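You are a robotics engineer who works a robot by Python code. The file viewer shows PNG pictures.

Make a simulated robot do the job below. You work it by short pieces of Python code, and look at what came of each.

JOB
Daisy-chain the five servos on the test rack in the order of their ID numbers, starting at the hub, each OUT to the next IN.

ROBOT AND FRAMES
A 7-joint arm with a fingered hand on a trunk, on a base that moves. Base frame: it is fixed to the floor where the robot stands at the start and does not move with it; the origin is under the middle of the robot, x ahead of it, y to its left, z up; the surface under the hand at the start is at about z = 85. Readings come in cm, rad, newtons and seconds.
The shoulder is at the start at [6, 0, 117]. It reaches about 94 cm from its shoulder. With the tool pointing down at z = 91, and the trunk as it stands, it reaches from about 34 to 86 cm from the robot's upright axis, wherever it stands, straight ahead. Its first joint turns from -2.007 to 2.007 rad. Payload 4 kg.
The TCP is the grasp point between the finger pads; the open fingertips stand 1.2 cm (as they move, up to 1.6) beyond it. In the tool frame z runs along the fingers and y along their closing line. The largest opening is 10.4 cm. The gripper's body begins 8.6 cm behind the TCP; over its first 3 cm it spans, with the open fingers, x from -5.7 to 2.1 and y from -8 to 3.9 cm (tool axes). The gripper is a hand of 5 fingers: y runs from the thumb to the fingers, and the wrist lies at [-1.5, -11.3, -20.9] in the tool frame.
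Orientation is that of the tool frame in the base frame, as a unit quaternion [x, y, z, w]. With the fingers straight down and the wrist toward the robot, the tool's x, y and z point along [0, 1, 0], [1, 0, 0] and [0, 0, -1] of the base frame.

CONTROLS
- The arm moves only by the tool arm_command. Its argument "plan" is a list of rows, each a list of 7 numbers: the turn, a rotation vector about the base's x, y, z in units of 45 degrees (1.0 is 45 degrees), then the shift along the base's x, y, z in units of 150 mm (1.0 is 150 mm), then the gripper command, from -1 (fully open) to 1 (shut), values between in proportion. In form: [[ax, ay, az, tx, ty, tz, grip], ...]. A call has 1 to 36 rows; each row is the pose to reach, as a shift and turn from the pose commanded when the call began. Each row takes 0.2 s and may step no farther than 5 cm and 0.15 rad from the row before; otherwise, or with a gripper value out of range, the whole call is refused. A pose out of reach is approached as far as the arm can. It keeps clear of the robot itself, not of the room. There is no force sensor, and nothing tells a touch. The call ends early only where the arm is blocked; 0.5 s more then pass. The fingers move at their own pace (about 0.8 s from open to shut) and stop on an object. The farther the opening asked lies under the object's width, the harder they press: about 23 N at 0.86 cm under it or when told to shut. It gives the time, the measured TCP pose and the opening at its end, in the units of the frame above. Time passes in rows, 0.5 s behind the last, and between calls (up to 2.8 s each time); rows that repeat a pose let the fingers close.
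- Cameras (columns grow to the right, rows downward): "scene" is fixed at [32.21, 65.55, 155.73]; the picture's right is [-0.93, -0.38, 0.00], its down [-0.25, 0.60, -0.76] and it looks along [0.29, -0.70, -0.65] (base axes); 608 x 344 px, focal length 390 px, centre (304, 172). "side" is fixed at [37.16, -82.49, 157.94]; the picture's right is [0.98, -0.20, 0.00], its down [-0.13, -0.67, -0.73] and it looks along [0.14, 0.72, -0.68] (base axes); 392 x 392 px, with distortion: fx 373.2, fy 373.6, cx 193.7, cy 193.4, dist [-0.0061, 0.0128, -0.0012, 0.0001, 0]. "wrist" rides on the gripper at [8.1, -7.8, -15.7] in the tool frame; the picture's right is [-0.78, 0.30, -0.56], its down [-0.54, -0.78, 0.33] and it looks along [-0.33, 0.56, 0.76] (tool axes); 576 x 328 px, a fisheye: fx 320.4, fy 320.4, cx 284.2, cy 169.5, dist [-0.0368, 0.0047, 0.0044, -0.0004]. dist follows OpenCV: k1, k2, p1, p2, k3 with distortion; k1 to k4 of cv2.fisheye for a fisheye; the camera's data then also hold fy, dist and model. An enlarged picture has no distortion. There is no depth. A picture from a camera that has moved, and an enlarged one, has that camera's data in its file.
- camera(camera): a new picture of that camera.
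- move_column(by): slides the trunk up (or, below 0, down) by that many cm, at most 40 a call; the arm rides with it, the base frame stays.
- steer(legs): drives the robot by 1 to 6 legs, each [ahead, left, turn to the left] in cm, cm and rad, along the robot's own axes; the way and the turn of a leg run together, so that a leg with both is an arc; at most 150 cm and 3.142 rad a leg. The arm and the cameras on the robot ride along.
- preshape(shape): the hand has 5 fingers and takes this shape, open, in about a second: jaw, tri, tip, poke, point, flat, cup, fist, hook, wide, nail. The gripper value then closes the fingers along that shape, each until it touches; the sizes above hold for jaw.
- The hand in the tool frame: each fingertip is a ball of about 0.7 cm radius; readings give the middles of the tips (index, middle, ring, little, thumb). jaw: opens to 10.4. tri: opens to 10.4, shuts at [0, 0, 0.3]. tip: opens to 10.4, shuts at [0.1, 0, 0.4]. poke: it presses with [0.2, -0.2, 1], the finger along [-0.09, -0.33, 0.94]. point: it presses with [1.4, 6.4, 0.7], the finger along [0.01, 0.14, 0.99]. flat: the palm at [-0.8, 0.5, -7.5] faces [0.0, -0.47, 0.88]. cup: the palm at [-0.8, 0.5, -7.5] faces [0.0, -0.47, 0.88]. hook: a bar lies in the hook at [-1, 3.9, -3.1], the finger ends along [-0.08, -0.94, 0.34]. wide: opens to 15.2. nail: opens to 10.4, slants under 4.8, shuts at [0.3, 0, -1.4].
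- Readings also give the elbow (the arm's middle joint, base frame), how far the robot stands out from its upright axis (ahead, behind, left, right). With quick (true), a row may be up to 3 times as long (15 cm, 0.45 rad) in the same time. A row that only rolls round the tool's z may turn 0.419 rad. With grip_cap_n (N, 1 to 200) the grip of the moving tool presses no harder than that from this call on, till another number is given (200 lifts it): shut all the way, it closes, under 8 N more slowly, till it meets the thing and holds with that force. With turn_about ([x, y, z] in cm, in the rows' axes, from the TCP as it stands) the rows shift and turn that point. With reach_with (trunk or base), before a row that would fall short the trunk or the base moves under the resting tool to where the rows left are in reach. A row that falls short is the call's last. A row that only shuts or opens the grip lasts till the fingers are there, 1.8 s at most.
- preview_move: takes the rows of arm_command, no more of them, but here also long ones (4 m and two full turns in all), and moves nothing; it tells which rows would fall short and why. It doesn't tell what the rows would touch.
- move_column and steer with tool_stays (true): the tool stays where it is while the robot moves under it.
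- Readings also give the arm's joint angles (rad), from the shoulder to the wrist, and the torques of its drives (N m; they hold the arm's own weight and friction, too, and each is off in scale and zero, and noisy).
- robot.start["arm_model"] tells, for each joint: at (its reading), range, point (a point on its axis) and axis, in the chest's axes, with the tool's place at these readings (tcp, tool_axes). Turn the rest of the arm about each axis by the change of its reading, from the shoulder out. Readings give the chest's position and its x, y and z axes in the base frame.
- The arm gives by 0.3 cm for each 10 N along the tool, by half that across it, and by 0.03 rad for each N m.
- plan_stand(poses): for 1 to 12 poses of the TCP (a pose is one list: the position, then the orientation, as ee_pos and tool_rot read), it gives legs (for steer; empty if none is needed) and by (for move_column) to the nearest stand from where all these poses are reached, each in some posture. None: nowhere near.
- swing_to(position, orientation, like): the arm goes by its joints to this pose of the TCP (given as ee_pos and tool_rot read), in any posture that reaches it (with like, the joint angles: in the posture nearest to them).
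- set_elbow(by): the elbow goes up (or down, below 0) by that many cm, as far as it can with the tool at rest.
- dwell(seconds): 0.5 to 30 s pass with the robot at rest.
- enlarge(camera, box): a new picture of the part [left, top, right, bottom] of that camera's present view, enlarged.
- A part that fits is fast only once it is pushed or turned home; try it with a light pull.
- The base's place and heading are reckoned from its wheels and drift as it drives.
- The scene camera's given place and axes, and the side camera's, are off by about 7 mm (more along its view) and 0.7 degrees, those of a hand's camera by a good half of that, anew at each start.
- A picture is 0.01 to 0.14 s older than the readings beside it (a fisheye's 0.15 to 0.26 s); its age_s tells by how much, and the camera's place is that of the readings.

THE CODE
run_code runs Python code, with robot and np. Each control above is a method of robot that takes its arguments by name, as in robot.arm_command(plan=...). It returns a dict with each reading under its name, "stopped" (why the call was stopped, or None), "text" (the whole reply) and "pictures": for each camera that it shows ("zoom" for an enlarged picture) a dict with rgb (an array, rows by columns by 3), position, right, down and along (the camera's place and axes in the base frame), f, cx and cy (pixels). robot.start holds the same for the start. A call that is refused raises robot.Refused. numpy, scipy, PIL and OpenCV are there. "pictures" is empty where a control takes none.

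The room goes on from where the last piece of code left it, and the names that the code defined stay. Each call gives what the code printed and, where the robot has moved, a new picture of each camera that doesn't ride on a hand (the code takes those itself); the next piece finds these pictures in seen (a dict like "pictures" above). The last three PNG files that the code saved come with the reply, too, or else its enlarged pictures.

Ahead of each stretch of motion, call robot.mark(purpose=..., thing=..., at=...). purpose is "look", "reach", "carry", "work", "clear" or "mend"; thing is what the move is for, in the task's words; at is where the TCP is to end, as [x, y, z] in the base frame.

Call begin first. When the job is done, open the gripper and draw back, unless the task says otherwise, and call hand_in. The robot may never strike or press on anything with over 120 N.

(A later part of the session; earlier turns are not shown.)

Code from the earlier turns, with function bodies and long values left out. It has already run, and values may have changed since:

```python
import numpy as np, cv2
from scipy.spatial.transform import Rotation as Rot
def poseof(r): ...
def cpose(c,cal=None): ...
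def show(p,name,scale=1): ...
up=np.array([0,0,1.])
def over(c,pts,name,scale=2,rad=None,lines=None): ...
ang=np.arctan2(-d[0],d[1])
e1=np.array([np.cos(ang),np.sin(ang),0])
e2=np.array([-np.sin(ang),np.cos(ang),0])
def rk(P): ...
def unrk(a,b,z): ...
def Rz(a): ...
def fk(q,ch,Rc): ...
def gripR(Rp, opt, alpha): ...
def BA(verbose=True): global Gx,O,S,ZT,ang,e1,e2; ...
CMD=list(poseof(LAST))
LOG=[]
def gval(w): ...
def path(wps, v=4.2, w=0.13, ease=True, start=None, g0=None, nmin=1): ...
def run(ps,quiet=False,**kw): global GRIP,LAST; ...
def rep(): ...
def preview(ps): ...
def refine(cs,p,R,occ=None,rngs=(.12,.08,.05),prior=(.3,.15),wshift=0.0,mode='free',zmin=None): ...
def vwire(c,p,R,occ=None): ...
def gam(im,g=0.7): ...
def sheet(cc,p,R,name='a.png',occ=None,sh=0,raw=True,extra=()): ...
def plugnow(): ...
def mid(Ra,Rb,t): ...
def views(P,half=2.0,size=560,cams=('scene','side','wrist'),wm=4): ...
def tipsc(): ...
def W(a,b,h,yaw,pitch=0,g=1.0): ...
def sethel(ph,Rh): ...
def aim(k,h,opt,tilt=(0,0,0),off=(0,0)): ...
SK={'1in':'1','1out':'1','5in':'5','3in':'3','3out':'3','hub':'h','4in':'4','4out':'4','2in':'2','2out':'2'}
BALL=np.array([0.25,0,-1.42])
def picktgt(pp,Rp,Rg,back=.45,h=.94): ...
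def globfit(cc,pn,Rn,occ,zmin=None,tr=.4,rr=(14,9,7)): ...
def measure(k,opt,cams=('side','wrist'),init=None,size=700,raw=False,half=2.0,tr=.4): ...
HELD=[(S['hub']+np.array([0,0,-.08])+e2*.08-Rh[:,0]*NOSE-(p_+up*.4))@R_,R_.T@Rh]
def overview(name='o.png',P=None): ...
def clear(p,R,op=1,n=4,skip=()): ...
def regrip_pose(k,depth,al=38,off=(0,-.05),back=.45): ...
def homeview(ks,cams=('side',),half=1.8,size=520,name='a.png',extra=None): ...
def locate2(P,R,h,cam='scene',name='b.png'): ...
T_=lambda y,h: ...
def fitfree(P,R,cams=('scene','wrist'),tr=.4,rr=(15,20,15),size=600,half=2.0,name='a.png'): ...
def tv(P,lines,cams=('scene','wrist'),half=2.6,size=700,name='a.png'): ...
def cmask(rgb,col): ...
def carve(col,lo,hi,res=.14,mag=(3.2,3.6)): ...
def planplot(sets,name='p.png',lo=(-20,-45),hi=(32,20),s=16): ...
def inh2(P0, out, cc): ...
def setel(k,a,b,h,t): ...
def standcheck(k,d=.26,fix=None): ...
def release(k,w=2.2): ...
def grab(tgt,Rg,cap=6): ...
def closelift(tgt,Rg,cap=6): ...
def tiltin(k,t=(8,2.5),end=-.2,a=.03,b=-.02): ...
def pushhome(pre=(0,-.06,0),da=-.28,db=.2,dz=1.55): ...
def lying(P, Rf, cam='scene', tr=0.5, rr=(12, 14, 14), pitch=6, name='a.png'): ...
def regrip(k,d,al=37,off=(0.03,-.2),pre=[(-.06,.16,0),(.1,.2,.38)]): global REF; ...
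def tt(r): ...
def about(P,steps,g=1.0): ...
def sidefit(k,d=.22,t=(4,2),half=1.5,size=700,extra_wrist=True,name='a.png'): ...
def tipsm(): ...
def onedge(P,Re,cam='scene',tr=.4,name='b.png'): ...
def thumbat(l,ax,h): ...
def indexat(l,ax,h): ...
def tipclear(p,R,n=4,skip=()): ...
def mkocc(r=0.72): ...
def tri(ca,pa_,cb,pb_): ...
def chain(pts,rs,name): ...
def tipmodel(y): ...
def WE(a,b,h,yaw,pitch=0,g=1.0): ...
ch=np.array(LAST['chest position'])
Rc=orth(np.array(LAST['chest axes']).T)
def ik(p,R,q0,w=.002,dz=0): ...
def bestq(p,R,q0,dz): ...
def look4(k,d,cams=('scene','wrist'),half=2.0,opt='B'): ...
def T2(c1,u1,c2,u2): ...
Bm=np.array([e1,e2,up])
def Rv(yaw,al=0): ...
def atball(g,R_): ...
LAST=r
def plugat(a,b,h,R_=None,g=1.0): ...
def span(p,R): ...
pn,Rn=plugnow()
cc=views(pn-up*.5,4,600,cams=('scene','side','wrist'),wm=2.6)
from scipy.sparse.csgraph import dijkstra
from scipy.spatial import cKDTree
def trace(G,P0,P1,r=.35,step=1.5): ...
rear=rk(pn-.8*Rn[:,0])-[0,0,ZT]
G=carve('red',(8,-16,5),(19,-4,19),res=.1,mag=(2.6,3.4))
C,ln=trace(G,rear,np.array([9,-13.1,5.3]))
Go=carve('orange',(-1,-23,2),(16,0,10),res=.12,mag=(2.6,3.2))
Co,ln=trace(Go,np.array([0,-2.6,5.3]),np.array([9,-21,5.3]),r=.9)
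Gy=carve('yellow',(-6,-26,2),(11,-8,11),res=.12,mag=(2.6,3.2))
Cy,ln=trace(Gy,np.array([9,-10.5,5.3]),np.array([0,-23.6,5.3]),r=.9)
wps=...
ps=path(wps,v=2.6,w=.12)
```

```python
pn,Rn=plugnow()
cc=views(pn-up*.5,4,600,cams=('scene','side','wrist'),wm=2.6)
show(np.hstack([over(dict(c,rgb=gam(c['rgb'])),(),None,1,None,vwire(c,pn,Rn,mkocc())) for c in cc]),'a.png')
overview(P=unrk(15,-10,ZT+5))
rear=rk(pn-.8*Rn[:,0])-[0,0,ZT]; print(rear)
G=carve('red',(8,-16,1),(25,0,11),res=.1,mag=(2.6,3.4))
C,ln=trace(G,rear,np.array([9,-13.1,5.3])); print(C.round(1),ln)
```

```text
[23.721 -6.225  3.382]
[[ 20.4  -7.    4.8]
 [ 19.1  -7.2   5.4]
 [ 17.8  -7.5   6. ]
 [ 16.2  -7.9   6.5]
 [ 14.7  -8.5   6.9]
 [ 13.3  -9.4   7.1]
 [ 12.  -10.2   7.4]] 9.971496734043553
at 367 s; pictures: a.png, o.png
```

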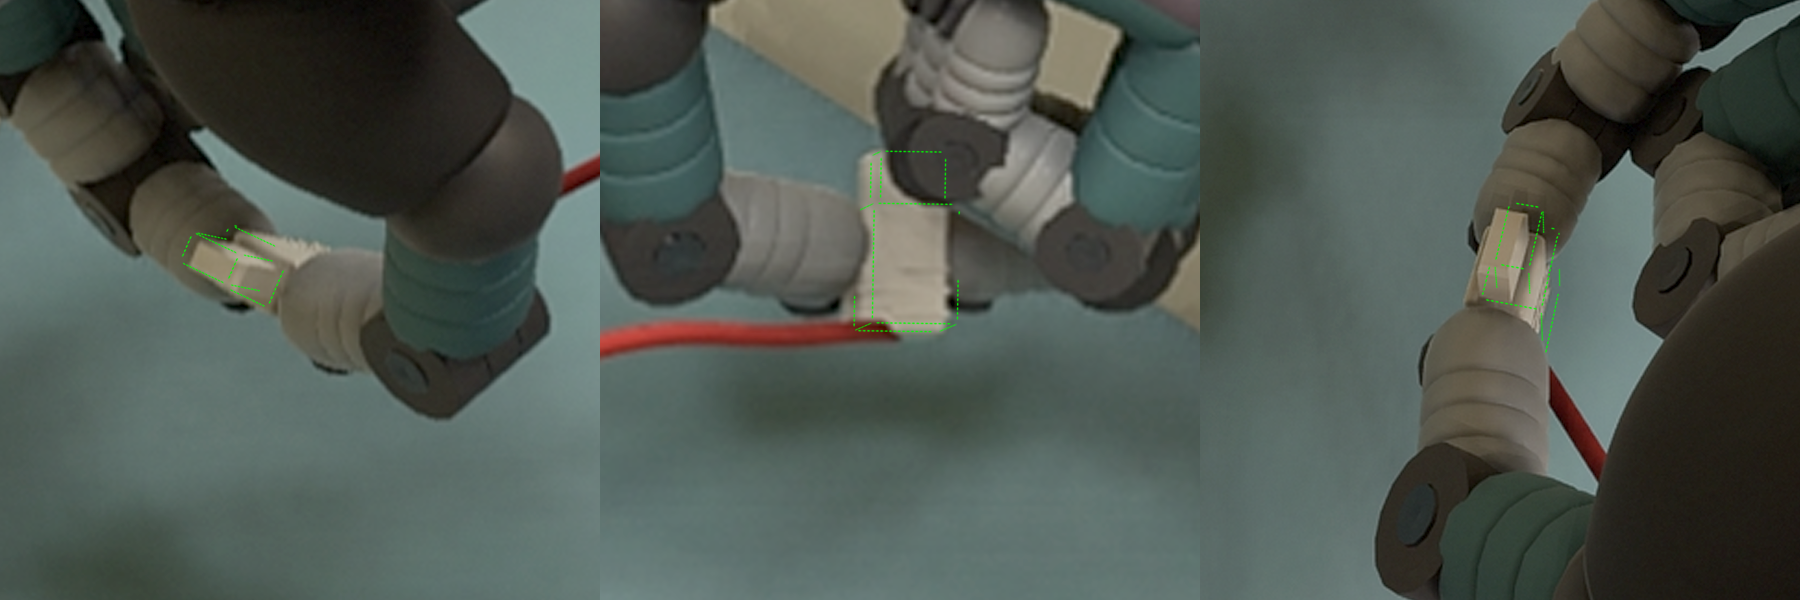

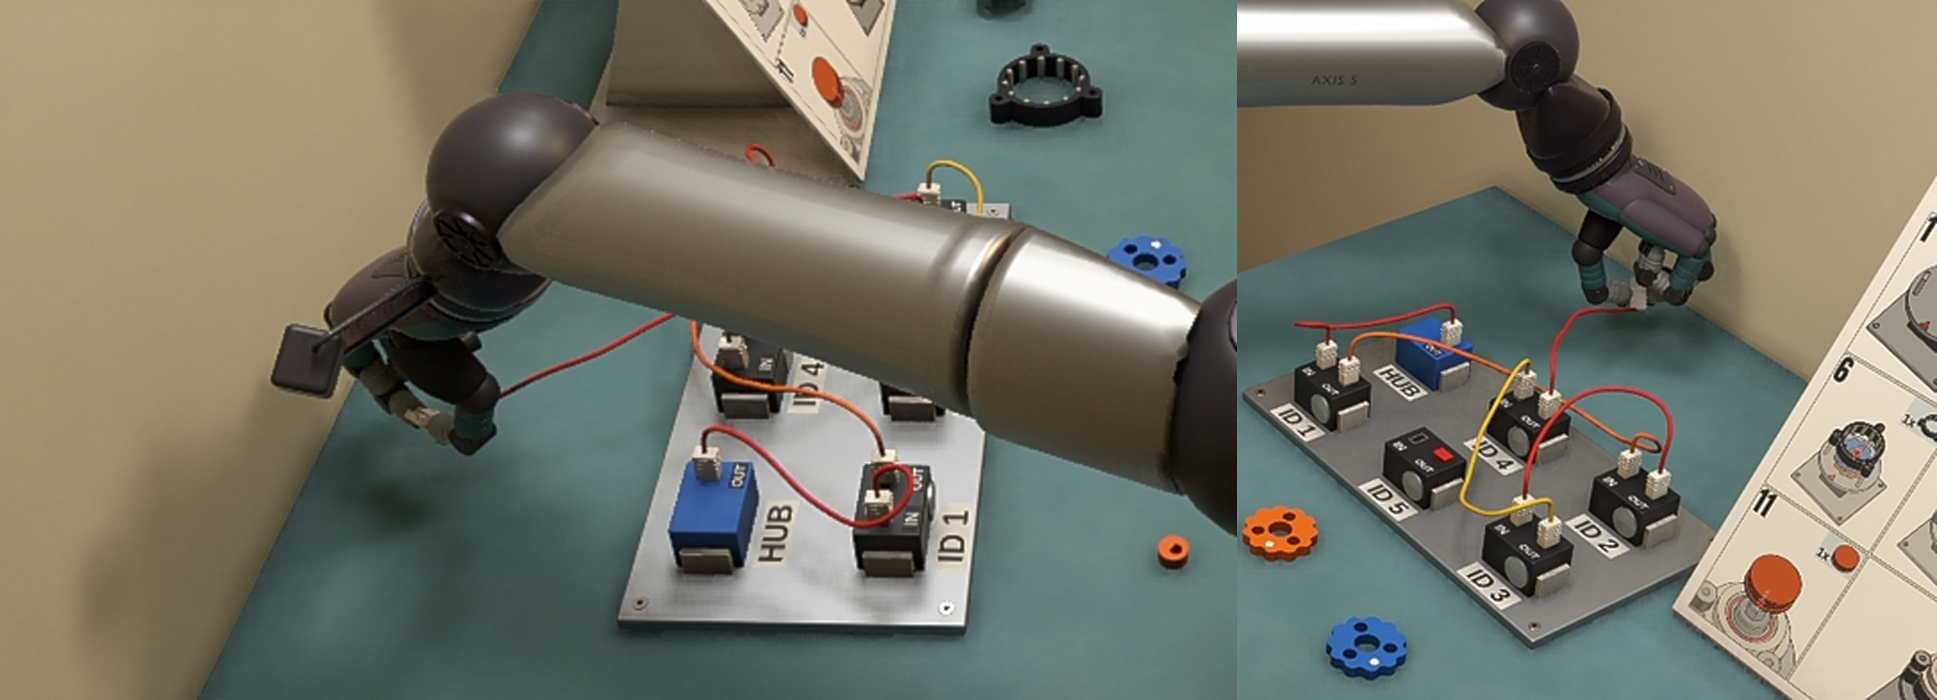

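```python
R_=CMD[1]
e=plugat(23.2,-6.2,.82)
print(span(*e[:2]),clear(*e[:2],0,2))
ps=path([plugat(23.3,-6.15,1.6),e],v=1.3,nmin=3)+[(e[0],R_,gval(1.75))]
robot.mark(purpose='carry',thing='free plug of the last red cable, to lay it flat',at=[float(x) for x in e[0]])
r=run(ps)
```

```text
(16.17, array([ -4.4,  -9.3, -12.5])) [(-0.09, 'table', 'nails'), (4.2, 'wall', 'index')]
t 369.5 tcp [23.206 -6.582 84.58 ] err [-0.006 -0.143  0.136] rot [-0.23  0.1   0.04] w 1.77 tips [0.35, 1.53, -1.37] [0.31, -1.62, -1.42] 
 q [-0.59, 1.794, -1.583, 1.018, 1.674, 0.822, 0.154] tau [-0.45, -27.29, -9.08, 1.15, -0.16, -0.5, 0.04] elbow [-19.  13. 109.]
["joints allow a turn about the tool's z of: [0.873, -1.745]"]
at 369 s; pictures: scene, side
```

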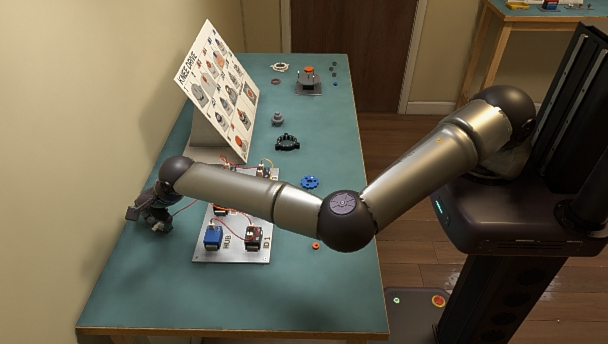

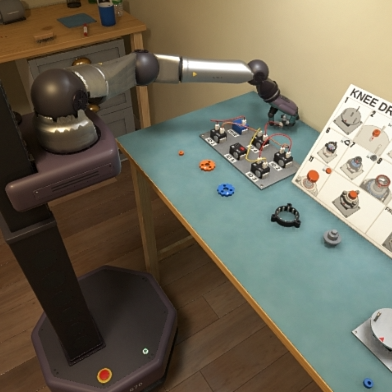

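```python
P=unrk(23.3,-6.0,ZT+.5)
cc=views(P,3,600,cams=('scene','side','wrist'),wm=3.2)
show(np.hstack([gam(c['rgb']) for c in cc]),'a.png')
```

```text
at 369 s; pictures: a.png
```

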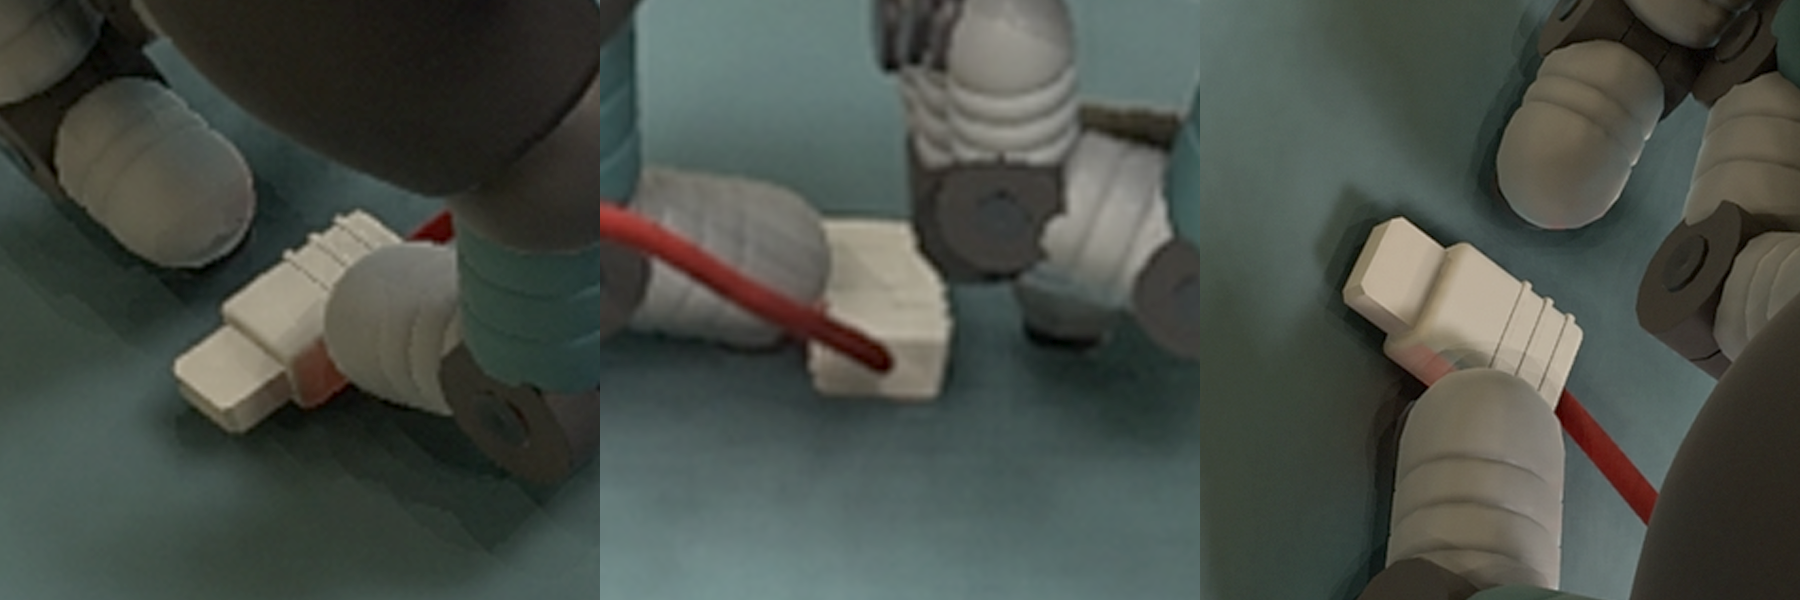

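```python
Rf=Rz(ang+np.radians(62)); P=unrk(23.3,-5.9,ZT+.4)
cc=views(P,2,600,cams=('scene','side','wrist'),wm=4.2); occ=mkocc(.76)
pf,Rf_,fv=globfit(cc[:2],P,Rf,occ,None,.5,(8,8,14)); pf,Rf_,i=refine(cc,pf,Rf_,occ,rngs=(.2,.12,.06,.04),wshift=.06); print(i,rk(pf)-[0,0,ZT]); print((Bm@Rf_).T.round(2))
yf=np.degrees(np.arctan2(Rf_[:,0]@e2,Rf_[:,0]@e1)); print(yf)
sheet(cc,pf,Rf_,occ=occ,sh=i['shift'],raw=False)
print('tips in plug',((tipsc()[[0,4]]-pf)@Rf_).round(2).tolist())
rear=rk(pf-.8*Rf_[:,0])-[0,0,ZT]
G=carve('red',(8,-16,0),(24,0,10),res=.1,mag=(2.6,3.4))
C,ln=trace(G,rear,np.array([9,-13.1,5.3])); print(C.round(1),ln)
for i_ in (57,58,69,70,71,84,104,105,132,133): r_=LOG[i_]; print(i_,r_['gripper_width'],r_['fingertips'][0],r_['fingertips'][4],(rk(poseof(r_)[0])-[0,0,ZT]).round(2))
```

```text
{'n': [125, 111, 141], 'med': 0.006, 'shift': array([-0.201,  0.161,  0.098])} [23.034 -5.981  0.354]
[[ 0.61  0.8  -0.01]
 [-0.8   0.61 -0.01]
 [-0.    0.01  1.  ]]
52.69668403680222
tips in plug [[0.23, -1.91, 0.47], [-0.1, 1.22, 0.54]]
[[19.4 -7.6  2.6]
 [19.1 -7.4  3.1]] 0.8449489742783158
57 0.99 [0.29, 1.07, -1.33] [0.35, -1.34, -1.47] [25.22 -0.55 -0.45]
58 0.7 [0.45, 1.0, -1.37] [0.31, -1.33, -1.5] [25.13 -0.57  1.07]
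69 2.17 [0.36, 1.6, -1.53] [0.24, -1.84, -1.52] [17.58  0.77  0.22]
70 2.19 [0.21, 1.78, -1.27] [0.1, -1.88, -1.53] [16.82  1.02  0.43]
71 2.17 [0.21, 1.78, -1.27] [0.21, -1.87, -1.55] [17.54  0.3  -0.38]
84 0.7 [0.29, 1.01, -1.36] [0.27, -1.3, -1.49] [22.97  8.85  1.32]
104 1.17 [0.33, 1.01, -1.45] [0.36, -1.54, -1.44] [-21.69 -41.15  -0.53]
105 0.7 [0.27, 1.04, -1.3] [0.3, -1.39, -1.44] [-21.7  -41.24   1.16]
132 0.81 [0.31, 1.02, -1.35] [0.23, -1.28, -1.46] [ 3.48 15.26  1.26]
133 0.83 [0.34, 0.93, -1.38] [0.23, -1.28, -1.46] [21.75 -1.64 22.06]
at 369 s; pictures: a.png
```

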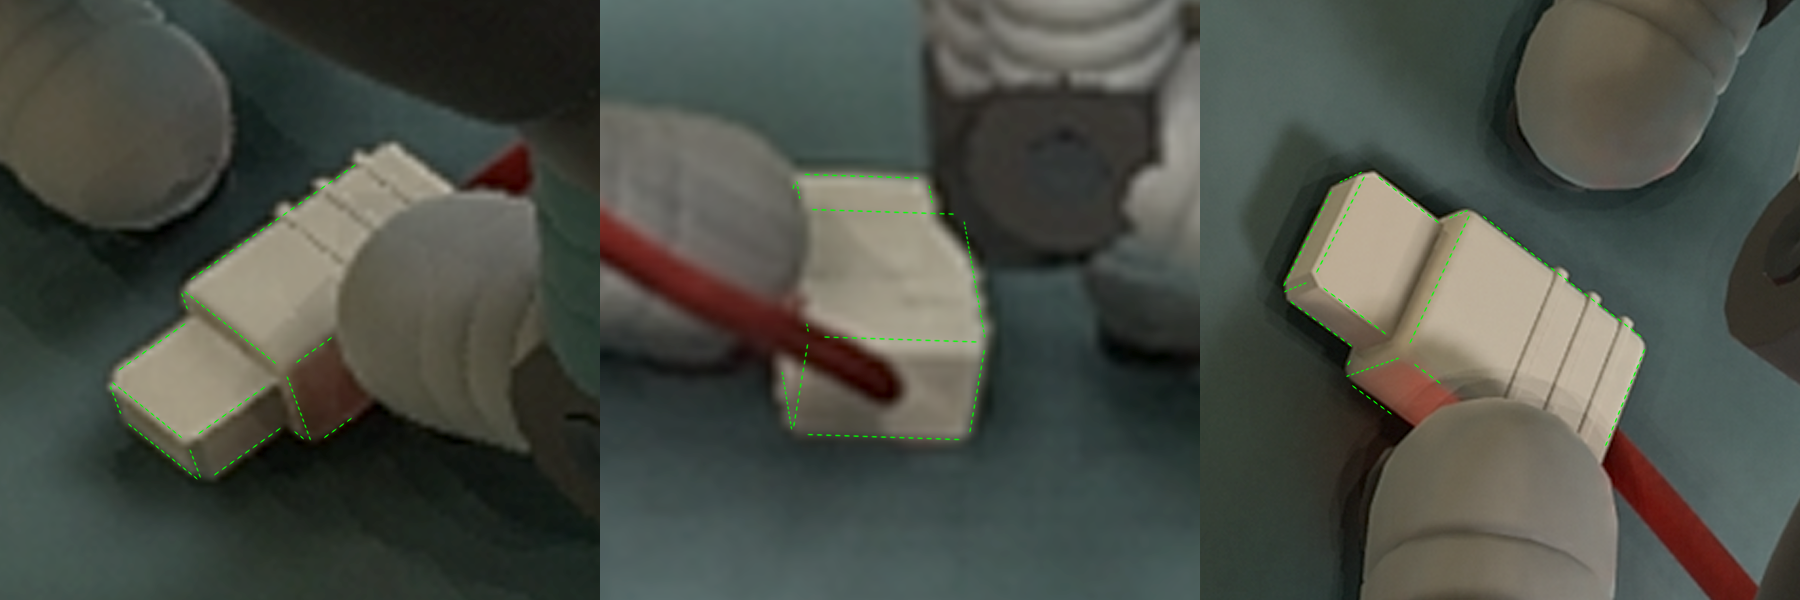

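```python
Rf=Rz(ang+np.radians(yf-1)); Rg=gripR(Rf,'A',30); g_,tg=picktgt(pf,Rf,Rg)
g2=gval(2.4); p0_,R0_=CMD[0].copy(),CMD[1].copy(); b0=p0_+R0_@BALL; b1=g_+up*.3; ps=[]
for t in (.15,.38,.62,.84,1): R_=mid(R0_,Rg,t); ps.append((b0+(b1-b0)*min(1,t*1.8)-R_@BALL,R_,g2))
preview(ps); print(clear(tg,Rg,1))
robot.mark(purpose='reach',thing='free plug of the last red cable',at=[float(x) for x in tg])
r=run(ps)
q=np.array(LAST['joint angles'])
for q0 in ([-.24,1.29,-.37,1.16,2.14,.2,-1.05],[-.4,1.35,-.8,1.2,2.5,.4,-1.0]):
    q_,e_=ik(tg,Rg,np.array(q0)); print(q_.round(2),e_,(rk(fk(q_,ch,Rc)[2][3])).round(0))
print(rk(fk(q,ch,Rc)[2][3]).round(0),rk(np.array(LAST['elbow'])))
```

```text
every row is in reach
fingertips at the last pose, as now bent (base frame): [[89.7, 20.0, 86.3], [87.0, 17.9, 88.7], [86.3, 16.2, 88.7], [85.8, 14.9, 88.7], [86.6, 20.9, 86.4]]
[(0.07, 'table', 'nails'), (3.17, 'p4in', 'wrist'), (3.93, 'p4out', 'palm2'), (4.01, 'ID4', 'palm2')]
t 371.0 tcp [23.161 -5.985 85.01 ] err [ 0.1   -0.038  0.148] rot [-0.   -0.01 -0.04] w 2.38 tips [0.24, 1.91, -1.35] [0.19, -2.01, -1.45] 
 q [-0.611, 1.73, -1.344, 1.29, 2.36, 0.737, -0.257] tau [-0.11, -25.37, -9.48, 0.69, 0.68, -0.26, -0.04] elbow [-19.  14. 111.]
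["joints allow a turn about the tool's z of: [1.571, -2.094]"]
[-0.26  1.28 -0.5   1.28  2.31  0.28 -1.09] 2.508965976938203e-07 [-15.   3. 127.]
[-0.35  1.33 -0.66  1.28  2.24  0.36 -0.88] 3.170863263256529e-07 [-15.   6. 125.]
[-19.  14. 111.] [-18.764  13.925 111.46 ]
at 371 s; pictures: scene, side
```

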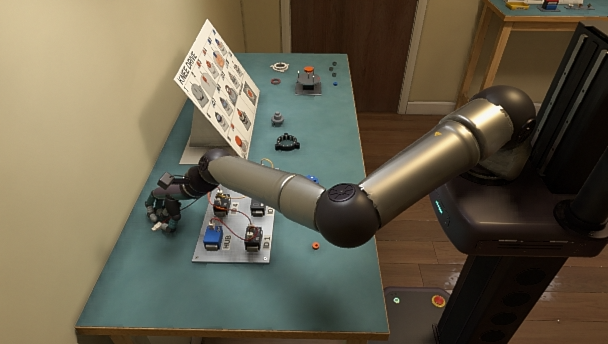

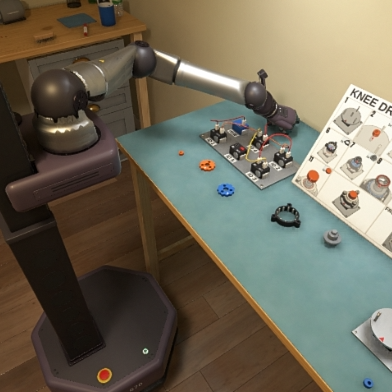

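```python
cc=views(pf,2.2,600,cams=('scene','wrist'),wm=4.2); occ=mkocc(.76)
p2,R2,i=refine(cc,pf,Rf_,occ,rngs=(.25,.15,.1,.06,.04),wshift=.08,mode='flat'); print(i,rk(p2)-[0,0,ZT],np.degrees(np.arctan2(R2[:,0]@e2,R2[:,0]@e1)))
T=tipsc()[[0,4]]
show(np.hstack([over(dict(c,rgb=gam(c['rgb'])),T+(i['shift'] if c['name']=='wrist' else 0),None,1,.72,vwire(c,p2+(i['shift'] if c['name']=='wrist' else 0),R2,occ)) for c in cc]),'a.png')
print('tips in plug',((T-p2)@R2).round(2).tolist())
H0=[HELD[0].copy(),HELD[1].copy()]
g_,tg=picktgt(pf,Rf,Rg,h=.72); HELD[0]=(pf-tg)@Rg; HELD[1]=Rg.T@Rf
key=[W(22.5,-6.3,3.5,53,0),W(19,-7,10,62,15),W(12,-7.5,15,75,40),W(5,-8.5,14,85,66),W(0.6,-10,9.5,90,86),(*aim('5in',.7,'A'),1),(*aim('5in',-.9,'A'),1)]
for q0 in ([-.24,1.29,-.37,1.16,2.14,.2,-1.05],[-.35,1.33,-.66,1.28,2.24,.36,-.88],[0,1.2,0,1.28,2.3,.2,-1.5]):
    q,e_=ik(tg,Rg,np.array(q0)); print('start',q.round(2),rk(fk(q,ch,Rc)[2][3]).round(0))
    for j in range(len(key)):
        pa,Ra=(key[j-1][:2] if j else (tg,Rg)); pb,Rb=key[j][:2]
        for t in np.linspace(0,1,9)[1:]: q,e_=ik(pa+(pb-pa)*t,mid(Ra,Rb,t),q,w=.05)
        print(j,q.round(2),round(e_,2),(rk(fk(q,ch,Rc)[2][3])).round(0),clear(pb,Rb,0,2),span(pb,Rb))
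HELD[0],HELD[1]=H0
```

```text
{'n': [164, 164], 'med': 0.006, 'shift': array([ 0.273, -0.363, -0.006])} [22.68  -5.454  0.99 ] 52.4533643997934
tips in plug [[-0.65, -2.51, 0.16], [-0.69, 1.41, 0.25]]
start [-0.26  1.28 -0.5   1.28  2.31  0.28 -1.1 ] [-15.   3. 127.]
0 [-0.24  1.19 -0.47  1.33  2.21  0.28 -1.08] 0.0 [-15.   2. 130.] [(3.02, 'table', 'nails'), (5.07, 'p4in', 'palm2')] (14.51, array([-12.8,   6.7,   1.8]))
1 [-0.34  1.01 -0.59  1.43  1.33  0.3  -0.47] 0.0 [-19.   4. 136.] [(7.95, 'phub', 'thumb'), (8.48, 'p4in', 'thumb')] (12.1, array([-7.7,  6. , -7.2]))
2 [-0.69  0.96 -0.96  1.6   0.96  0.4  -0.39] 0.0 [-25.  13. 137.] [(9.8, 'p4in', 'nails'), (10.36, 'phub', 'nails')] (11.74, array([  2.3,   1.4, -11.4]))
3 [-1.02  1.11 -1.16  1.83  0.79  0.24 -0.42] 0.0 [-30.  21. 133.] [(8.79, 'p4in', 'nails'), (9.52, 'p4out', 'nails')] (11.13, array([ 7. , -4.4, -7.4]))
4 [-1.23  1.48 -1.2   1.95  0.8   0.13 -0.32] 0.0 [-35.  27. 120.] [(5.43, 'ID5', 'index'), (5.63, 'cap', 'nails')] (10.25, array([ 4.8, -8.4, -3.4]))
5 [-1.27  1.67 -1.19  1.92  0.85  0.16 -0.23] 0.0 [-36.  28. 114.] [(1.79, 'ID5', 'index'), (2.36, 'cap', 'nails')] (9.47, array([ 1.4, -9. , -2.6]))
6 [-1.27  1.71 -1.18  1.89  0.86  0.16 -0.2 ] 0.0 [-37.  27. 112.] [(0.19, 'ID5', 'index'), (1.25, 'ID5f', 'index')] (9.37, array([-0.2, -9. , -2.6]))
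start [-0.35  1.34 -0.66  1.28  2.25  0.36 -0.88] [-15.   6. 125.]
0 [-0.35  1.25 -0.66  1.33  2.16  0.38 -0.87] 0.0 [-16.   5. 128.] [(3.02, 'table', 'nails'), (5.07, 'p4in', 'palm2')] (14.51, array([-12.8,   6.7,   1.8]))
1 [-0.44  1.09 -0.78  1.43  1.51  0.41 -0.52] 0.0 [-19.   8. 133.] [(7.95, 'phub', 'thumb'), (8.48, 'p4in', 'thumb')] (12.1, array([-7.7,  6. , -7.2]))
2 [-0.75  1.03 -1.08  1.6   1.13  0.47 -0.49] 0.0 [-25.  15. 135.] [(9.8, 'p4in', 'nails'), (10.36, 'phub', 'nails')] (11.74, array([  2.3,   1.4, -11.4]))
3 [-1.04  1.16 -1.21  1.83  0.98  0.29 -0.57] 0.0 [-31.  22. 131.] [(8.79, 'p4in', 'nails'), (9.52, 'p4out', 'nails')] (11.13, array([ 7. , -4.4, -7.4]))
4 [-1.24  1.51 -1.23  1.95  0.97  0.16 -0.47] 0.0 [-35.  27. 119.] [(5.43, 'ID5', 'index'), (5.63, 'cap', 'nails')] (10.25, array([ 4.8, -8.4, -3.4]))
5 [-1.28  1.7  -1.22  1.92  1.01  0.19 -0.36] 0.0 [-37.  28. 112.] [(1.79, 'ID5', 'index'), (2.36, 'cap', 'nails')] (9.47, array([ 1.4, -9. , -2.6]))
6 [-1.28  1.75 -1.2   1.89  1.02  0.2  -0.33] 0.0 [-37.  27. 111.] [(0.19, 'ID5', 'index'), (1.25, 'ID5f', 'index')] (9.37, array([-0.2, -9. , -2.6]))
start [-0.14  1.23 -0.3   1.28  2.54  0.2  -1.5 ] [-14.  -1. 129.]
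0 [-0.09  1.14 -0.23  1.33  2.45  0.18 -1.51] 0.0 [-15.  -3. 132.] [(3.02, 'table', 'nails'), (5.07, 'p4in', 'palm2')] (14.51, array([-12.8,   6.7,   1.8]))
1 [ 0.11  0.92  0.11  1.43  2.22 -0.17 -1.78] 0.0 [-19.  -9. 138.] [(7.95, 'phub', 'thumb'), (8.48, 'p4in', 'thumb')] (12.1, array([-7.7,  6. , -7.2]))
2 [ 0.01  0.71  0.1   1.6   2.08 -0.44 -2.01] 0.0 [-24.  -6. 144.] [(9.8, 'p4in', 'nails'), (10.36, 'phub', 'nails')] (11.74, array([  2.3,   1.4, -11.4]))
3 [-0.28  0.67 -0.1   1.83  1.65 -0.62 -1.78] 0.0 [-26.   0. 144.] [(8.79, 'p4in', 'nails'), (9.52, 'p4out', 'nails')] (11.13, array([ 7. , -4.4, -7.4]))
4 [-0.45  0.85 -0.17  1.95  1.38 -0.88 -1.53] 0.0 [-23.   6. 140.] [(5.43, 'ID5', 'index'), (5.63, 'cap', 'nails')] (10.25, array([ 4.8, -8.4, -3.4]))
5 [-0.47  0.99 -0.18  1.92  1.35 -0.95 -1.45] 0.0 [-21.   8. 136.] [(1.79, 'ID5', 'index'), (2.36, 'cap', 'nails')] (9.47, array([ 1.4, -9. , -2.6]))
6 [-0.47  1.04 -0.18  1.89  1.34 -0.95 -1.42] 0.0 [-20.   8. 135.] [(0.19, 'ID5', 'index'), (1.25, 'ID5f', 'index')] (9.37, array([-0.2, -9. , -2.6]))
at 371 s; pictures: a.png
```

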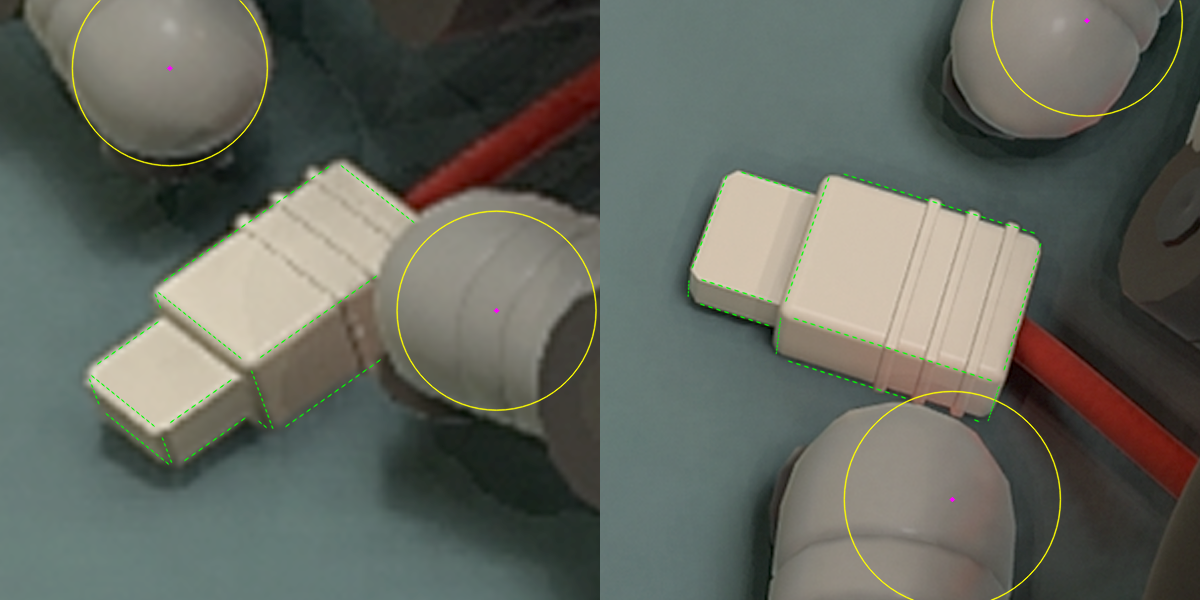

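```python
o_=cpose(cc[0])[0]; p3=o_+(p2-o_)*(ZT+.38-o_[2])/(p2[2]-o_[2]); print(rk(p3)-[0,0,ZT])
r=robot.set_elbow(by=18.5); LAST=r; LOG.append(r); print(r['text']); rep()
```

```text
[22.992 -5.99   0.38 ]
clock: 373.1
ee_pos: [88.45, 20.91, 84.99]
tool_rot: [0.777, 0.574, 0.209, -0.154]
gripper_width: 2.38
shape: nail
fingertips: [[0.24, 1.91, -1.35], [-0.9, -0.41, -4.84], [-2.5, -0.71, -5.54], [-3.54, -0.73, -6.16], [0.19, -2.01, -1.45]]
joint angles: [-0.131, 1.21, -0.278, 1.29, 2.552, 0.185, -1.532]
joint torques: [-0.09, -28.04, -2.18, -3.95, 0.12, 0.48, 0.0]
elbow: [51.39, 10.99, 129.33]
trunk travel left (down, up): [-75.0, 24.0]
robot x, y, heading: [17.21, -6.32, 0.364]
stands out: [80.7, 27.6, 27.6, 27.6]
chest position: [17.26, -6.5, 116.98]
chest axes: [[0.934, 0.3574, -0.0022], [-0.3574, 0.934, -0.0007], [0.0018, 0.0014, 1.0]]
t 373.1 tcp [23.168 -5.966 84.99 ] err [ 0.108 -0.02   0.128] rot [ 0.07 -0.06 -0.21] w 2.38 tips [0.24, 1.91, -1.35] [0.19, -2.01, -1.45] 
 q [-0.131, 1.21, -0.278, 1.29, 2.552, 0.185, -1.532] tau [-0.09, -28.04, -2.18, -3.95, 0.12, 0.48, 0.0] elbow [-15.  -2. 129.]
at 373 s; pictures: scene, side
```

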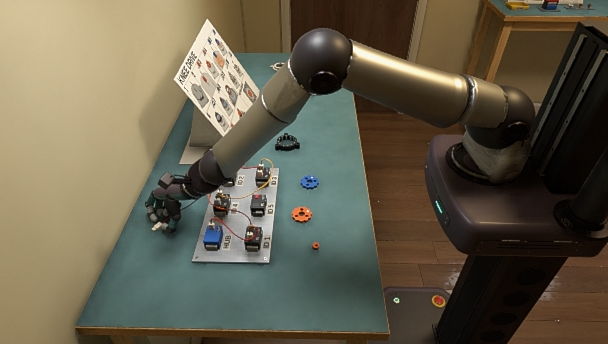

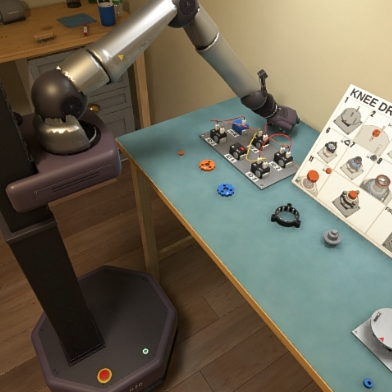

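```python
pf=p3
cc=views(pf,2.6,700,cams=('scene','wrist'),wm=3.6); occ=mkocc(.76)
T=tipsc()[[0,4]]; Tm=tipsm()[[0,4]]
show(np.hstack([over(dict(c,rgb=gam(c['rgb'])),Tm,None,1,.72,vwire(c,pf,Rf_,occ)) for c in cc]),'a.png')
print('cmd',((T-pf)@Rf_).round(2).tolist(),'meas',((Tm-pf)@Rf_).round(2).tolist())
```

```text
cmd [[-0.43, -1.93, 0.78], [-0.45, 1.99, 0.87]] meas [[-0.39, -2.03, 0.91], [-0.4, 1.89, 0.99]]
at 373 s; pictures: a.png
```

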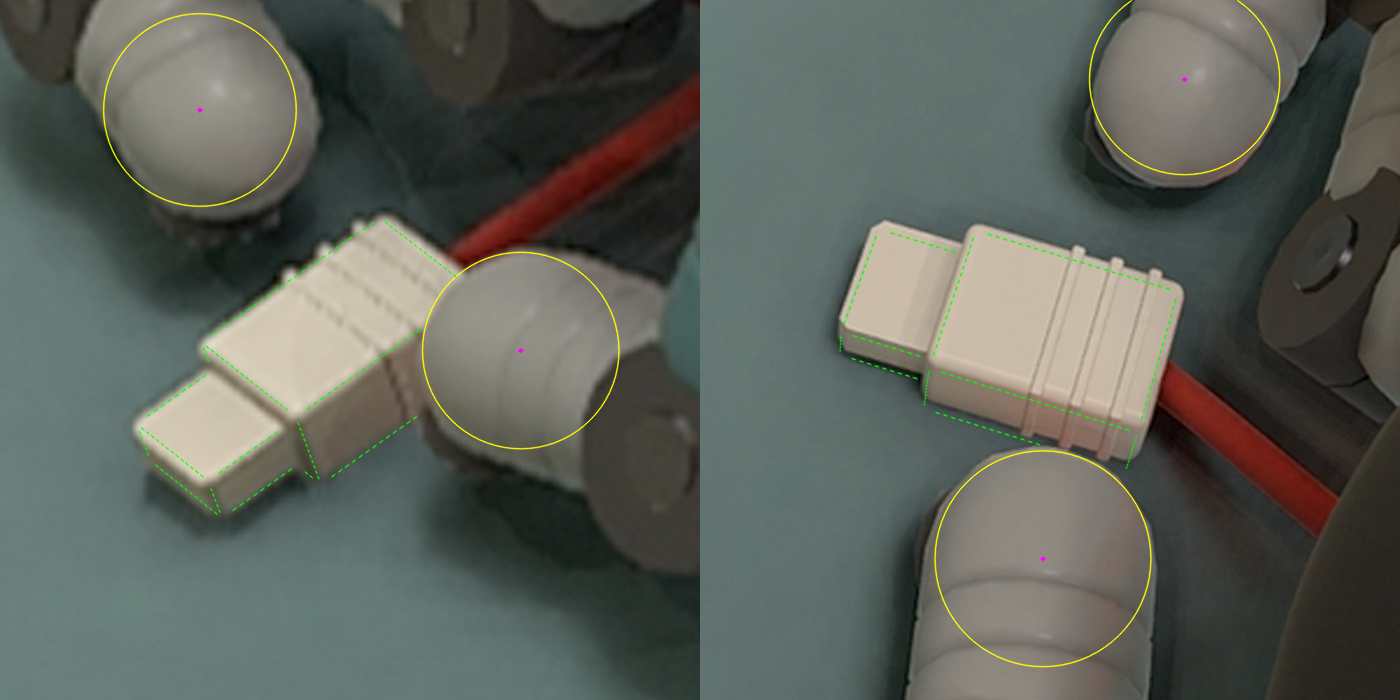

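```python
Rf=Rz(ang+np.radians(52.4)); Rg=gripR(Rf,'A',30); g_,tg=picktgt(pf,Rf,Rg,back=.38)
tg=tg+Rf[:,1]*-.03
robot.mark(purpose='reach',thing='free plug of the last red cable',at=[float(x) for x in tg-up*.22])
t2=tg-up*.25
r=run([(tg,Rg,gval(2.1)),(t2,Rg,gval(2.0)),(t2,Rg,1.0),(t2+up*.3,Rg,1.0),(t2+up*1.0,Rg,1.0),(t2+up*1.9-.1*e1,Rg,1.0)],grip_cap_n=6)
HELD[0]=(pf-(tg-up*.05))@Rg; HELD[1]=Rg.T@Rf
```

```text
t 375.1 tcp [22.936 -5.929 86.41 ] err [-0.049 -0.01   0.198] rot [ 0.07  0.07 -0.12] w 0.88 tips [0.34, 0.98, -1.41] [0.32, -1.31, -1.61] 
 q [-0.113, 1.175, -0.251, 1.309, 2.505, 0.173, -1.524] tau [-0.37, -28.09, -1.81, -4.05, -0.02, 0.47, 0.07] elbow [-15.  -2. 130.]
["joints allow a turn about the tool's z of: [1.571, -2.094]"]
at 375 s; pictures: scene, side
```

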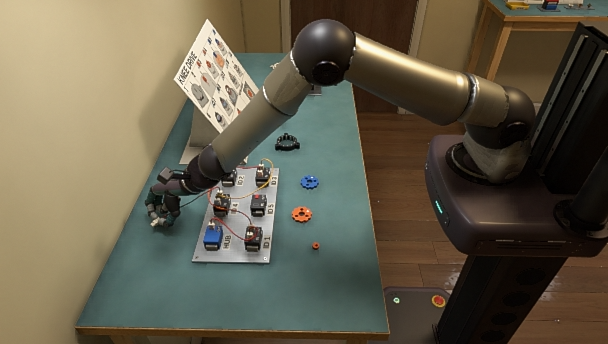

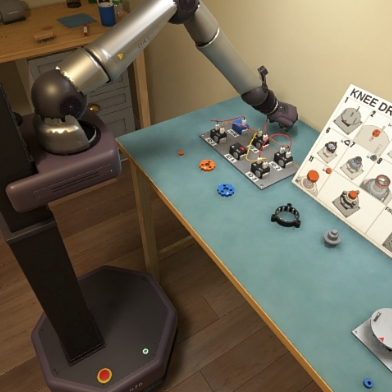

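```python
pn,Rn=plugnow()
cc=views(pn,2.0,700,cams=('scene','wrist'),wm=4.4); occ=mkocc(.76)
ph,Rh,fv=globfit(cc,pn,Rn,occ,None,.35,(12,14,12)); ph,Rh,i=refine(cc,ph,Rh,occ,rngs=(.12,.08,.05),wshift=.04,prior=(.15,.15)); print(i,rk(ph)-[0,0,ZT],np.degrees(Rot.from_matrix(Rn.T@Rh).as_rotvec()).round(1))
print('tips in plug',((tipsc()[[0,4]]-ph)@Rh).round(2).tolist(),((tipsm()[[0,4]]-ph)@Rh).round(2).tolist())
sheet(cc,ph,Rh,occ=occ,sh=i['shift'],raw=False)
```

```text
{'n': [135, 129], 'med': 0.007, 'shift': array([ 0.007, -0.174,  0.036])} [22.557 -5.477  2.588] [-1.5  2.3 -1.9]
tips in plug [[-0.45, -1.6, -0.02], [-0.65, 0.68, 0.19]] [[-0.5, -1.58, 0.17], [-0.69, 0.7, 0.39]]
at 375 s; pictures: a.png
```

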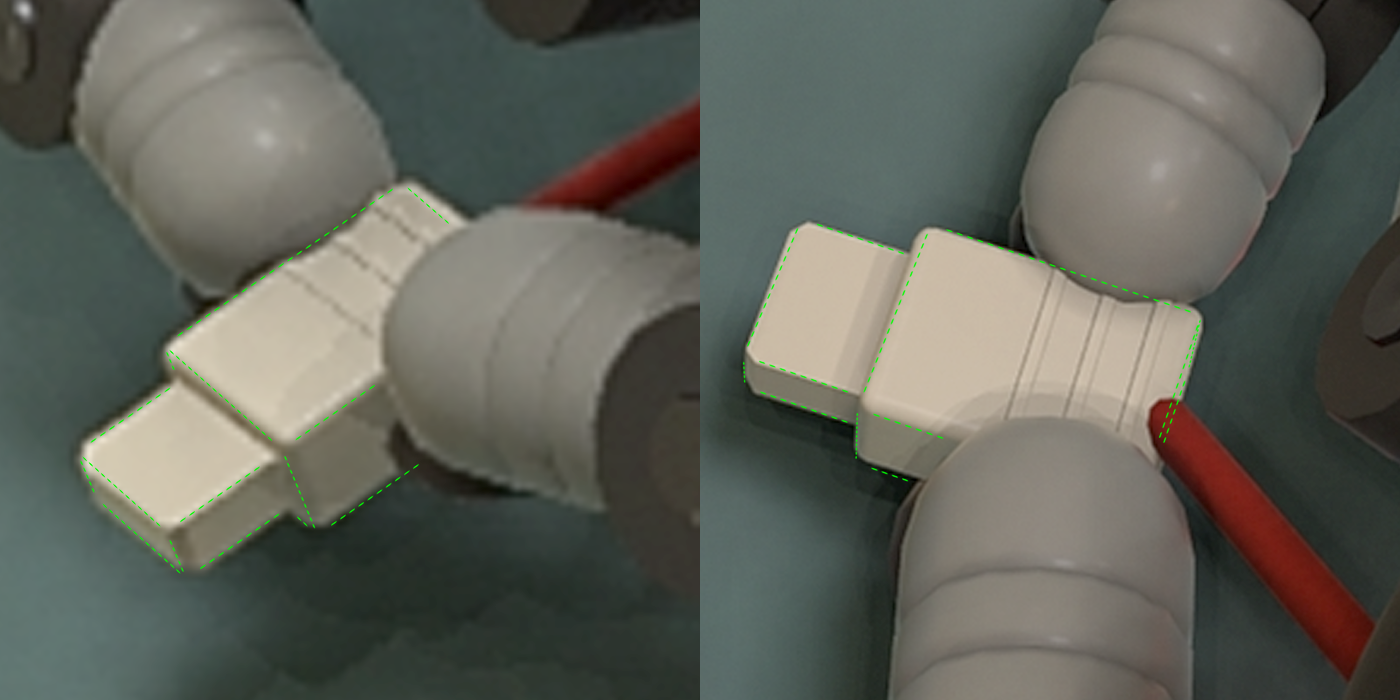

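```python
o_=cpose(cc[0])[0]; d_=(ph-o_)/np.linalg.norm(ph-o_); mt=tipsc()[[0,4]].mean(0)
s_=((mt-ph)@Rh[:,1])/(d_@Rh[:,1]); ph2=ph+s_*d_; print(s_,((tipsc()[[0,4]]-ph2)@Rh).round(2).tolist())
sethel(ph2,Rh); print(HELD[0]); k='5in'
wps=[W(22.4,-5.4,5.5,57,6),W(20.3,-3.6,10.5,72,33),W(15,-2.5,13.3,84,62),W(7,-4,13.8,90,83),W(1.5,-8.3,11,90,90),(*aim(k,2.6,'A'),1.0),(*aim(k,.9,'A'),1.0)]
for w_ in wps: print(span(*w_[:2]),clear(*w_[:2],0,3))
ps=path(wps,v=3.0,w=.12); print(len(ps)); preview(ps)
q=np.array(LAST['joint angles'])
for j,(p_,R_,_) in enumerate(ps):
    q,e_=ik(p_,R_,q,w=.05)
    if j%3==0 or j==len(ps)-1: print(j,q.round(2),round(e_,2),(rk(fk(q,ch,Rc)[2][3])).round(0),span(p_,R_)[0],clear(p_,R_,0,1))
```

```text
0.7085713343017327 [[-0.29, -1.14, 0.49], [-0.49, 1.14, 0.71]]
[ 0.339 -0.136 -0.799]
(14.75, array([-12.9,   7. ,  -1.7])) [(5.11, 'table', 'nails'), (5.57, 'wall', 'index'), (7.88, 'p4in', 'palm2')]
(15.28, array([ -6.9,   7.8, -11.2])) [(6.65, 'wall', 'index'), (9.09, 'phub', 'thumb'), (9.8, 'HUB', 'thumb')]
(14.71, array([  2.6,   4.9, -13.6])) [(8.53, 'phub', 'thumb'), (10.0, 'HUB', 'thumb'), (11.11, 'HUBf', 'thumb')]
(13.11, array([  8.1,  -2. , -10.1])) [(8.06, 'phub', 'index'), (9.02, 'p1out', 'thumb'), (9.38, 'p1in', 'thumb')]
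(11.04, array([ 6.5, -7.5, -4.8])) [(6.91, 'p1out', 'thumb'), (7.02, 'phub', 'index'), (7.12, 'ID5', 'index')]
(9.93, array([ 3.3, -9. , -2.6])) [(3.61, 'ID5', 'index'), (3.81, 'cap', 'nails'), (4.53, 'ID5h', 'nails')]
(9.5, array([ 1.6, -9. , -2.6])) [(1.91, 'ID5', 'index'), (2.52, 'cap', 'nails'), (2.96, 'ID5h', 'nails')]
20
every row is in reach
fingertips at the last pose, as now bent (base frame): [[69.4, 9.0, 91.5], [67.4, 11.2, 94.5], [67.2, 10.8, 96.4], [67.1, 10.7, 97.6], [67.2, 8.4, 91.7]]
0 [-0.02  1.13 -0.11  1.3   2.38  0.1  -1.57] 0.0 [-16.  -5. 132.] 14.88 [(3.42, 'table', 'nails')]
3 [ 0.14  1.02  0.24  1.27  2.25 -0.29 -1.94] 0.0 [-18. -10. 135.] 14.98 [(5.89, 'wall', 'index')]
6 [ 0.05  0.98  0.25  1.24  2.19 -0.55 -2.13] 0.0 [-18.  -7. 137.] 15.31 [(7.02, 'wall', 'index')]
9 [-0.11  0.91  0.15  1.32  2.03 -0.7  -2.15] 0.0 [-20.  -3. 139.] 14.98 [(8.69, 'phub', 'thumb')]
12 [-0.29  0.84  0.03  1.53  1.8  -0.83 -2.03] 0.0 [-22.   2. 140.] 13.72 [(8.22, 'phub', 'nails')]
15 [-0.41  0.81 -0.06  1.8   1.58 -0.93 -1.81] 0.0 [-24.   4. 141.] 11.92 [(7.57, 'p1out', 'thumb')]
18 [-0.41  0.92 -0.11  1.91  1.39 -0.94 -1.56] 0.0 [-21.   5. 138.] 9.8 [(3.2, 'ID5', 'index')]
19 [-0.41  0.96 -0.11  1.9   1.38 -0.94 -1.53] 0.0 [-21.   6. 137.] 9.5 [(1.91, 'ID5', 'index')]
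at 375 s; pictures: scene, side
```

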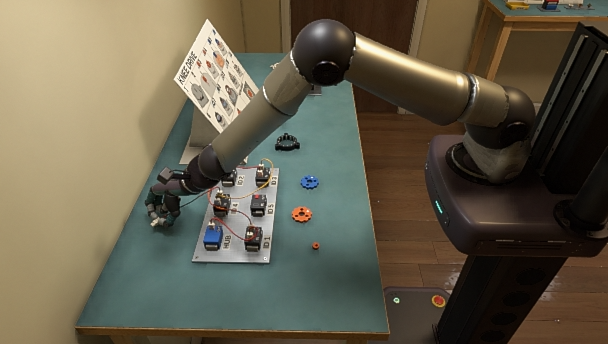

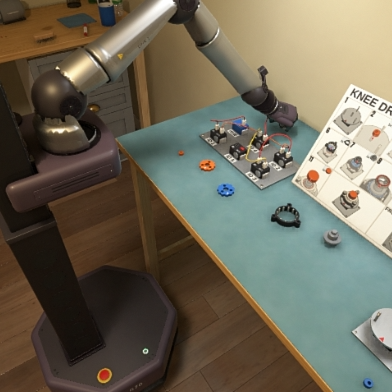

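```python
robot.mark(purpose='carry',thing='last red plug to ID5 IN',at=[float(x) for x in ps[-1][0]])
r=run(ps); REF=LAST
```

```text
t 379.6 tcp [  0.064 -11.417  90.99 ] err [-0.045 -0.058  0.075] rot [ 0.07 -0.09  0.11] w 0.67 tips [0.42, 1.04, -1.26] [0.28, -1.27, -1.51] 
 q [-0.305, 0.946, 0.002, 1.904, 1.332, -1.018, -1.552] tau [-0.09, -21.31, -1.13, -2.12, -0.57, -0.66, 0.1] elbow [-20.   3. 138.]
["joints allow a turn about the tool's z of: [5.585, -0.873]"]
at 380 s; pictures: scene, side
```

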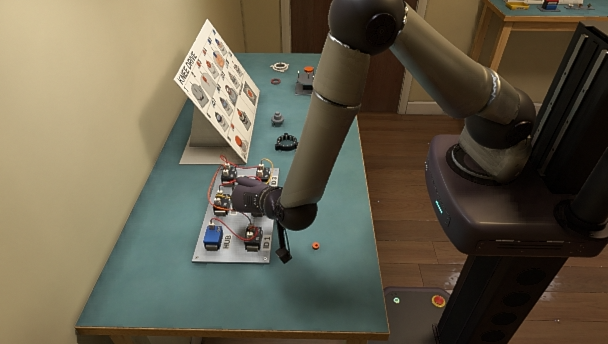

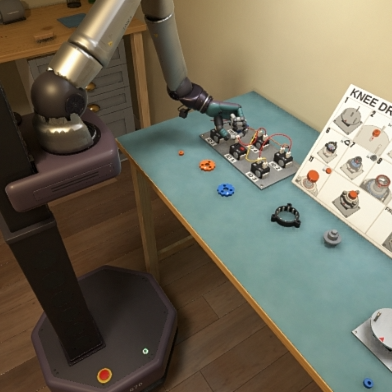

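```python
print(list(SK))
ph,Rh,cc=measure(k,'A',size=700,raw=False,half=2.2)
overview(P=unrk(4,-9,ZT+6))
```

```text
['1in', '1out', '5in', '3in', '3out', 'hub', '4in', '4out', '2in', '2out']
wrist shift [-0.075 -0.002 -0.13 ] far [ 0.05  0.07 -0.08] score 0.88
wrist shift [-0.009 -0.022  0.039] score -0.01
nose tip a,b,h [-0.194  0.075  0.936] rot about a,b,z [-0.3  4.8 -1.1]
{'n': [143, 122], 'med': 0.007, 'shift': array([0., 0., 0.])} -0.816
nose tip a,b,h [-0.2    0.066  0.957] rot about a,b,z [-0.7  5.5 -1.2]
at 380 s; pictures: a.png, o.png
```

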